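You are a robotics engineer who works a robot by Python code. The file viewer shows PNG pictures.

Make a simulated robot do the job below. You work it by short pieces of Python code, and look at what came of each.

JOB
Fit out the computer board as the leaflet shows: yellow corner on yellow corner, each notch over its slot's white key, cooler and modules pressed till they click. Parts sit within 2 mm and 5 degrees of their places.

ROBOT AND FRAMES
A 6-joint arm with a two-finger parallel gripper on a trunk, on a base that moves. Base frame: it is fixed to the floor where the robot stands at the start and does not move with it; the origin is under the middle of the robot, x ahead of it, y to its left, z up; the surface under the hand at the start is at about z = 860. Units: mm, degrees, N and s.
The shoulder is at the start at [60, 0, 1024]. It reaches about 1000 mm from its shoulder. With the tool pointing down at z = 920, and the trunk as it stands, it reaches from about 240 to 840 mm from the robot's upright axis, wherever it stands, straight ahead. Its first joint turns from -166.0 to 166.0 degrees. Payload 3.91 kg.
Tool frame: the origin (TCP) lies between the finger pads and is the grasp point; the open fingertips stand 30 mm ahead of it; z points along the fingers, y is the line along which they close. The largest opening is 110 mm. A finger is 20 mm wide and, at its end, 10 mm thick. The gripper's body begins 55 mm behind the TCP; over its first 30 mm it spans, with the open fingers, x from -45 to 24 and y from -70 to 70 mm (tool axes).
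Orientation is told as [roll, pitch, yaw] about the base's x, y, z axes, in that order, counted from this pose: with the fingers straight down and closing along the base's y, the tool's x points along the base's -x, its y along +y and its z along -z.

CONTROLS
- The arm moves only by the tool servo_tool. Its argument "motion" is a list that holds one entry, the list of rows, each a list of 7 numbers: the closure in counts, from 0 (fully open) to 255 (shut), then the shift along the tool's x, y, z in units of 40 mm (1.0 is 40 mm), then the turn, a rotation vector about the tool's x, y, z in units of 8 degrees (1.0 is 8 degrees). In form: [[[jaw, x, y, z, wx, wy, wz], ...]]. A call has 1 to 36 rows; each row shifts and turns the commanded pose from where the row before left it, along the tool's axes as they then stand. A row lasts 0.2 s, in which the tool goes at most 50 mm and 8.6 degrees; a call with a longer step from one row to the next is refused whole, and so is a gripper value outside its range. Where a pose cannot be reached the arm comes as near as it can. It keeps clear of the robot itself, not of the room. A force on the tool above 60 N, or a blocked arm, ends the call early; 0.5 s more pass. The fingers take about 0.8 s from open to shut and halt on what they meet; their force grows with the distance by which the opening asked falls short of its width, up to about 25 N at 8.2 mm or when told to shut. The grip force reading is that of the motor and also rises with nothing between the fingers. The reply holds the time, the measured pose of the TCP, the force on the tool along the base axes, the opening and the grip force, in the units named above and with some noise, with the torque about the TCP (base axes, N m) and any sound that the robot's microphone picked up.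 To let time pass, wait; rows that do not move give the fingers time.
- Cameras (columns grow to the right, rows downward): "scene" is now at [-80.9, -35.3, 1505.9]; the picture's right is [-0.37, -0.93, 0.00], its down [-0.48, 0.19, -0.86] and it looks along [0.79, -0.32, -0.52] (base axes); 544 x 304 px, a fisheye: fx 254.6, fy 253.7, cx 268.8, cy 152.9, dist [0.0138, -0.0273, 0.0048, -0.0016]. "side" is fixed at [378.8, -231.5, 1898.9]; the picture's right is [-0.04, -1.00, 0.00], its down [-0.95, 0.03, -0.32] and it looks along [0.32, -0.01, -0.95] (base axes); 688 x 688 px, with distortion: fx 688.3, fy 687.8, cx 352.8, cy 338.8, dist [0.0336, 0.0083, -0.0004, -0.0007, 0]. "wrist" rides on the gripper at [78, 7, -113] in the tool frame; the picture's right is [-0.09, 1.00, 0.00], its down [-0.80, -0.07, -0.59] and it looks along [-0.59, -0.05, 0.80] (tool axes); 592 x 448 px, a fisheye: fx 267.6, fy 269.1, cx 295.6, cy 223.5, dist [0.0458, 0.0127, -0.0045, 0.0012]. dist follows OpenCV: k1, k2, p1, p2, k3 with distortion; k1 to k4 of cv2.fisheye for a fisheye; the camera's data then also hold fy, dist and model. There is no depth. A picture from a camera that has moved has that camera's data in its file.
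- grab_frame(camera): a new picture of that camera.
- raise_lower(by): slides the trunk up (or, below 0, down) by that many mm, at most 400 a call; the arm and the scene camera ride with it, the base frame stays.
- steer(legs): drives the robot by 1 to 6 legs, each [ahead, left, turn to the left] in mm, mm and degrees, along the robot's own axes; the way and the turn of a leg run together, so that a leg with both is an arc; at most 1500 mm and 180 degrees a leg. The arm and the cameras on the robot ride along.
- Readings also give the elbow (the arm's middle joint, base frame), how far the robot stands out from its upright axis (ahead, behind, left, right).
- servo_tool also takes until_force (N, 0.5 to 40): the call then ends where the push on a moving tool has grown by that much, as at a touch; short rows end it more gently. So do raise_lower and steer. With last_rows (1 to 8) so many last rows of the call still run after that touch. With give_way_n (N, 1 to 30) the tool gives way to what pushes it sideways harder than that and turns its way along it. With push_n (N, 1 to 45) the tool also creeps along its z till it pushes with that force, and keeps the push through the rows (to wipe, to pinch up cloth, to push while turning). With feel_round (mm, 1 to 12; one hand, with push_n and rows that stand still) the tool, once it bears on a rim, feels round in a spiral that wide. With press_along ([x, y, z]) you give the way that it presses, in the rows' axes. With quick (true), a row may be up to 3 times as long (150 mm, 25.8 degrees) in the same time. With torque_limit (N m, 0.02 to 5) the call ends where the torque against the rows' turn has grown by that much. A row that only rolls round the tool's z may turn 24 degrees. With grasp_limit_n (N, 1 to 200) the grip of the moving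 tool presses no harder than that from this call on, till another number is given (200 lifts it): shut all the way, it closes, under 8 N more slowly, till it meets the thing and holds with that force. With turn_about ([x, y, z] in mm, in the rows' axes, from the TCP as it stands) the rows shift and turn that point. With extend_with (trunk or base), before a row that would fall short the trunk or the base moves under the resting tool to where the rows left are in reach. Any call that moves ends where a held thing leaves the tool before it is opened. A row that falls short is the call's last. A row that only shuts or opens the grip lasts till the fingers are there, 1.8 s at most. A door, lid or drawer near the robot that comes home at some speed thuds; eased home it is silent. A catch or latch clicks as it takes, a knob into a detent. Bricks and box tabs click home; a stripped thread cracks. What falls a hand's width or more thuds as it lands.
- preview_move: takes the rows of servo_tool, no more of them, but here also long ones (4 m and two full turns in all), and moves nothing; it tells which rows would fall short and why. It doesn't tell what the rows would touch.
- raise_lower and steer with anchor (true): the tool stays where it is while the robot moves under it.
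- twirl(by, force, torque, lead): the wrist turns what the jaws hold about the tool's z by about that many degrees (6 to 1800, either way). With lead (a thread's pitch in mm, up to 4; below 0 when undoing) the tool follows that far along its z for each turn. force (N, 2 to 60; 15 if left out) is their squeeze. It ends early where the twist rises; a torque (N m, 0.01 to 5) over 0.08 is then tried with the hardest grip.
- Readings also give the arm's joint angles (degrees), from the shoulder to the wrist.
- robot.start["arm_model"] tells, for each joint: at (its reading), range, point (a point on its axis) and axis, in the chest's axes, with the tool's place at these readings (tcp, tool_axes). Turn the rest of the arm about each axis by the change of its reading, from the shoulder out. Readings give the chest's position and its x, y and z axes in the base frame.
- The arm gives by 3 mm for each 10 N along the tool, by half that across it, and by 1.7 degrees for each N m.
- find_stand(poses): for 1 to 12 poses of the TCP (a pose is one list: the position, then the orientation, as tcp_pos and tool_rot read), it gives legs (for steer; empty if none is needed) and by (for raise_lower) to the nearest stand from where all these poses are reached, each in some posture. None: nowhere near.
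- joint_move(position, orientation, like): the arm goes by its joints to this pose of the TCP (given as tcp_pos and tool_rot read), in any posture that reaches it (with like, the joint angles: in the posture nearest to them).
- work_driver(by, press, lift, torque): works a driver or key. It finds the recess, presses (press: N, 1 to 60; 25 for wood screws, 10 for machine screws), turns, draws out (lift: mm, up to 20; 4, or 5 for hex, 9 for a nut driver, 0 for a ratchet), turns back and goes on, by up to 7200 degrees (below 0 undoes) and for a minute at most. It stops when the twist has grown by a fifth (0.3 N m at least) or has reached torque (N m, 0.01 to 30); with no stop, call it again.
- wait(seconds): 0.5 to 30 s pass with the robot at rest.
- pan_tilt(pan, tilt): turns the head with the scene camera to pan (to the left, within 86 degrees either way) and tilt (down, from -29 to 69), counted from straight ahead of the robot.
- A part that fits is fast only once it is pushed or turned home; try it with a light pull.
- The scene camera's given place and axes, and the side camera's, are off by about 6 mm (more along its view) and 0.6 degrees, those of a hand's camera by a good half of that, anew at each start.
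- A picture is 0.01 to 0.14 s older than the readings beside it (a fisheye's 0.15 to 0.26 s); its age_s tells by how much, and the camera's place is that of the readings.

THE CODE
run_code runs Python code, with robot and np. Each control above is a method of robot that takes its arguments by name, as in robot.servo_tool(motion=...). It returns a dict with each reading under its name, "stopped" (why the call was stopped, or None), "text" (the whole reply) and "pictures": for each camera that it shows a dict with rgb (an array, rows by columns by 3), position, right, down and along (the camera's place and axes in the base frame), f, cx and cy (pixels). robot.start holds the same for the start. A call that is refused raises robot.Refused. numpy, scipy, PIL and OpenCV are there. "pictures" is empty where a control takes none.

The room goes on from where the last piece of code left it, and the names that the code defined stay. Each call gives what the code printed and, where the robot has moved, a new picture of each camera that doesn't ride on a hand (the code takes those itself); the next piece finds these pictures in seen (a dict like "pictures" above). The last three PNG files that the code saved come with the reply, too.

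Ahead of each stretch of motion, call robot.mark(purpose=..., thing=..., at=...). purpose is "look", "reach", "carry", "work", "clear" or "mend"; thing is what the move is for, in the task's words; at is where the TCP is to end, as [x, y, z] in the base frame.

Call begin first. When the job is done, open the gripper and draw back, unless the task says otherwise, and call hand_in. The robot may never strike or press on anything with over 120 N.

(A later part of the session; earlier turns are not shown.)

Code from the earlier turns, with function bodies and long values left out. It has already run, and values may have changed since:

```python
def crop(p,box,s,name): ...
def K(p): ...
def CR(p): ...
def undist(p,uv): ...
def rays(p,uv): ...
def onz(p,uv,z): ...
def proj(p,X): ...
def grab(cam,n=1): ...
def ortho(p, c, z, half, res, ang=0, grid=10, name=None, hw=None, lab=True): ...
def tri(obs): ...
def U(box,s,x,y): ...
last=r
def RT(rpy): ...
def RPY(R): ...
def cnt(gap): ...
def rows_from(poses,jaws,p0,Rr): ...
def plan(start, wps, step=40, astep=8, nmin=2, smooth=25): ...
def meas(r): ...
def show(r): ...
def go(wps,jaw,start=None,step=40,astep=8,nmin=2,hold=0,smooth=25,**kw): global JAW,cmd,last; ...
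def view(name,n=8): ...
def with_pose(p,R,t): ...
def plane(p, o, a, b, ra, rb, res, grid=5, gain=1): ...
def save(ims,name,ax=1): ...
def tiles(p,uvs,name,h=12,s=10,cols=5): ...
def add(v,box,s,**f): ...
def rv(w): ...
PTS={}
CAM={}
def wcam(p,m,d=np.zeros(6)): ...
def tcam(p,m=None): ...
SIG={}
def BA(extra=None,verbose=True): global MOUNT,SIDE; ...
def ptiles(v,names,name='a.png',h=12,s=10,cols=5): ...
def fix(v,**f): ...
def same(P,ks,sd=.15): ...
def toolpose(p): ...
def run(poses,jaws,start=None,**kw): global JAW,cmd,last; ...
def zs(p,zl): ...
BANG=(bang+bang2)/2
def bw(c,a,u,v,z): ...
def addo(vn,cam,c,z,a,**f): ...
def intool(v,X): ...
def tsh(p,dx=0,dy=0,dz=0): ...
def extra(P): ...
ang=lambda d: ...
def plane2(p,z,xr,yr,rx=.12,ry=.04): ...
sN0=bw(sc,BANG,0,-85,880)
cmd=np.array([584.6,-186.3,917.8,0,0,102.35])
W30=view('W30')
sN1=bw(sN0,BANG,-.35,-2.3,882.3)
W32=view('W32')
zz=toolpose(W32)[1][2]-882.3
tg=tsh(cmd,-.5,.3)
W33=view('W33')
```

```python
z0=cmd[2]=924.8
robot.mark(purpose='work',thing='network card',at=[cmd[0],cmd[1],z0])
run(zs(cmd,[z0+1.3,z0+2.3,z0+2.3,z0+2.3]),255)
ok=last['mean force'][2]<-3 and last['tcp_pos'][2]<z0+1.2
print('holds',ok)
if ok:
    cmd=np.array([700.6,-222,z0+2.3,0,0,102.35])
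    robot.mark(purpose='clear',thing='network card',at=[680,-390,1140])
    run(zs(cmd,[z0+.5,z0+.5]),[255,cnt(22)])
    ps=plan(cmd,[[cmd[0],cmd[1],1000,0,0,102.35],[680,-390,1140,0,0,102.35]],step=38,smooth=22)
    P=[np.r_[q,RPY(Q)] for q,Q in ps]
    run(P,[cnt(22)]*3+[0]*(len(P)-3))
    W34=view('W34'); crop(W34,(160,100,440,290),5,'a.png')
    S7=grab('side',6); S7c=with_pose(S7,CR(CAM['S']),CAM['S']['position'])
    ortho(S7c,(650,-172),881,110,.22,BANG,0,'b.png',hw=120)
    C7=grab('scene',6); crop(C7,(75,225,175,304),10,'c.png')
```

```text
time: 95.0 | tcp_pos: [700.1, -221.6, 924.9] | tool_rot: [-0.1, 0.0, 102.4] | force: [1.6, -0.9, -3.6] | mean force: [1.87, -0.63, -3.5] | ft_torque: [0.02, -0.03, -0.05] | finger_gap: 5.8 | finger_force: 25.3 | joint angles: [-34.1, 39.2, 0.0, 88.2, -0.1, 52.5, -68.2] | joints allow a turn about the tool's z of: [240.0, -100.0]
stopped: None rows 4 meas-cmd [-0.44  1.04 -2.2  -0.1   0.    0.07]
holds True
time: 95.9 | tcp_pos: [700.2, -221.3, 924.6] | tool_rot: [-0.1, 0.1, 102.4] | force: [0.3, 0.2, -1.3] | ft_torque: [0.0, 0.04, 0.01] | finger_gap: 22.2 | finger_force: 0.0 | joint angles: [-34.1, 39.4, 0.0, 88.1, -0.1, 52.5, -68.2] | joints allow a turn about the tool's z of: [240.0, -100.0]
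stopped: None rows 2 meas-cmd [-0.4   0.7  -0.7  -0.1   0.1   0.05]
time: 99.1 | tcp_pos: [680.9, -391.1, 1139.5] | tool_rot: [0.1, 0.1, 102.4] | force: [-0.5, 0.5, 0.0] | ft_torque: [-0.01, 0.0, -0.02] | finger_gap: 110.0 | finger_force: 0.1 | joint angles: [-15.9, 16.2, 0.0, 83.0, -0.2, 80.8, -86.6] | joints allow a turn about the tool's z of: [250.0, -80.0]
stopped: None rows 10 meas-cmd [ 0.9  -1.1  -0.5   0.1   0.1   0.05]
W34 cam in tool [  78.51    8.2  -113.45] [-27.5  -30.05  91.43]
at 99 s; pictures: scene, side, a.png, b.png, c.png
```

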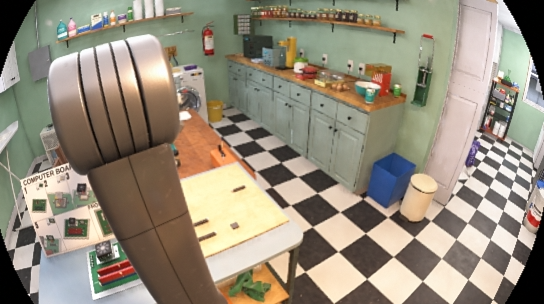

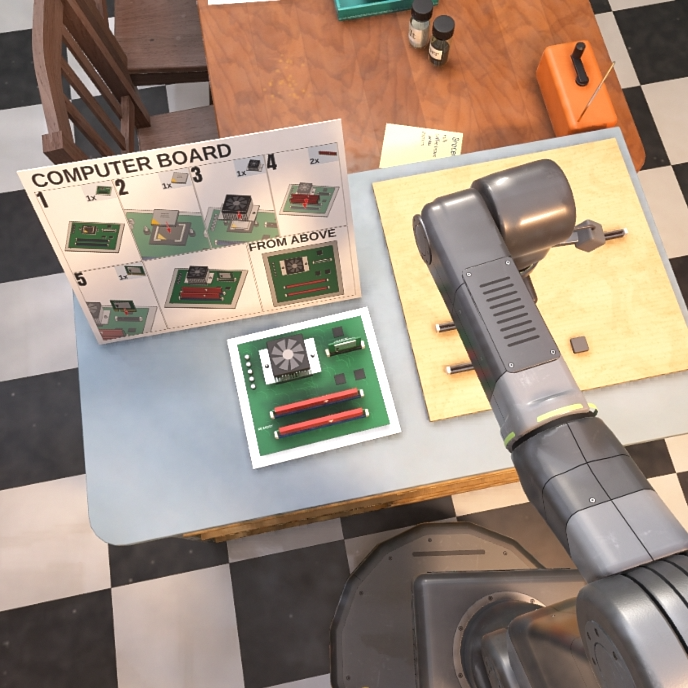

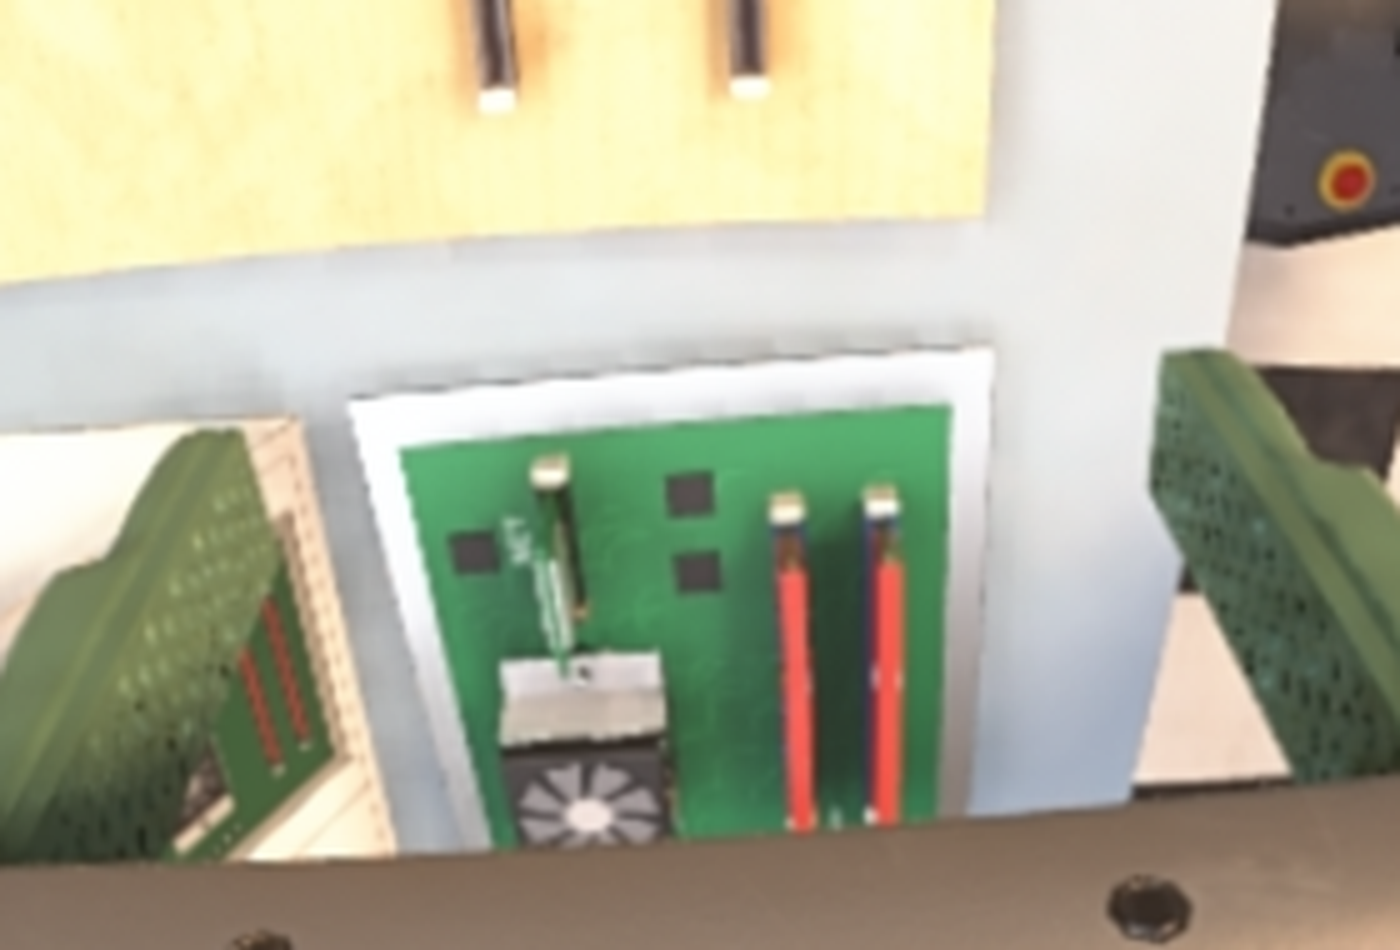

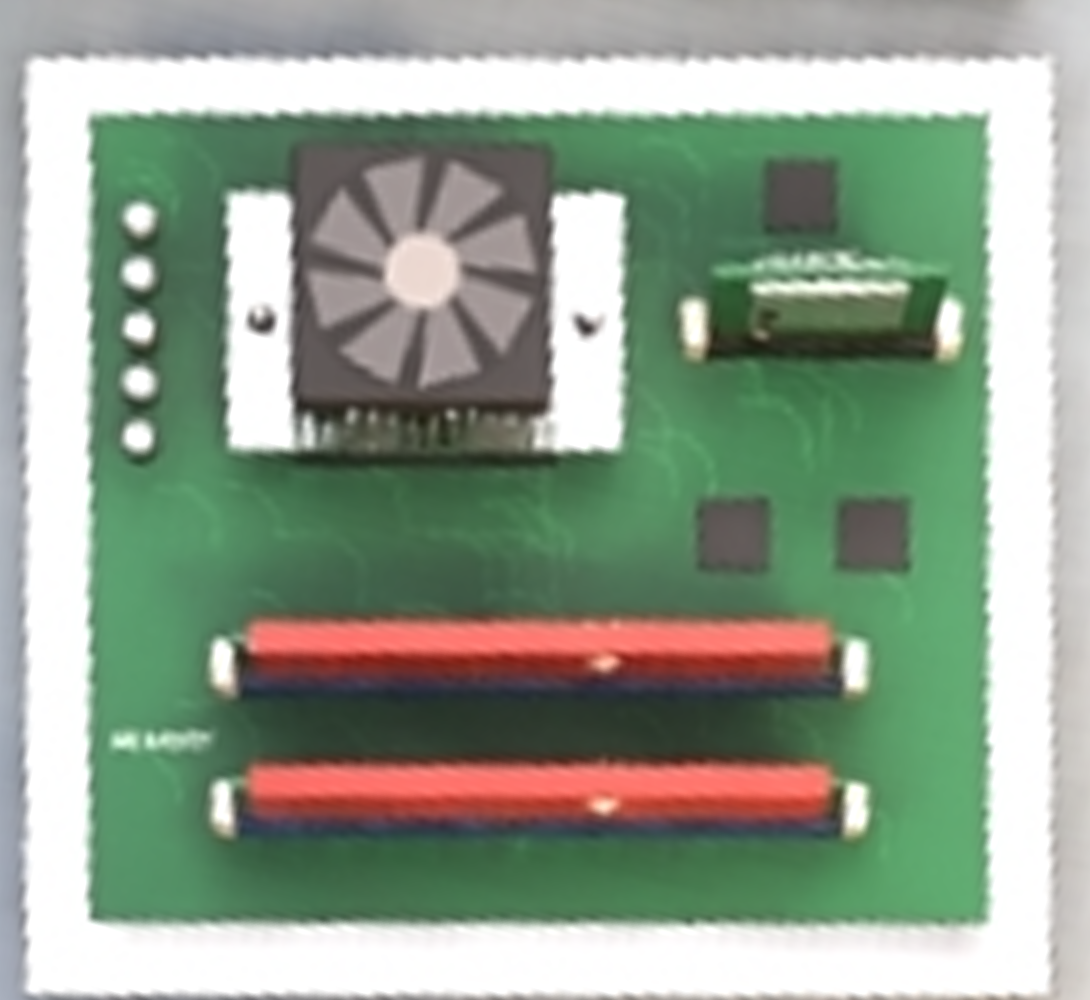

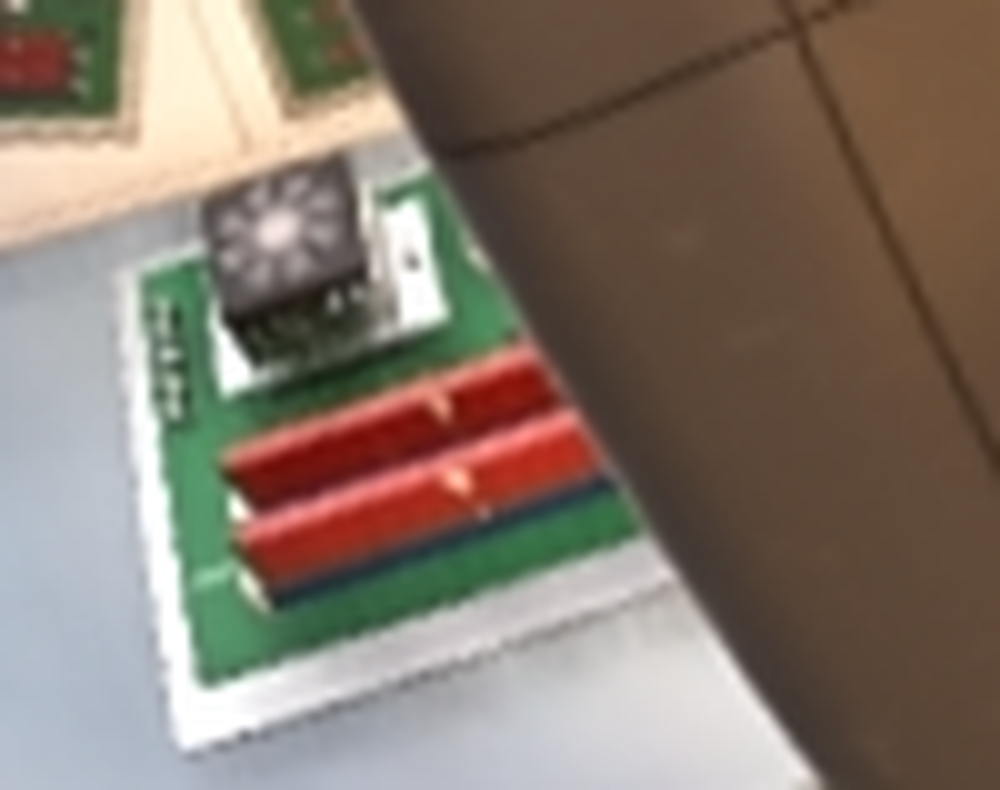

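Request:
hand_in()

```text
Handed in.
```

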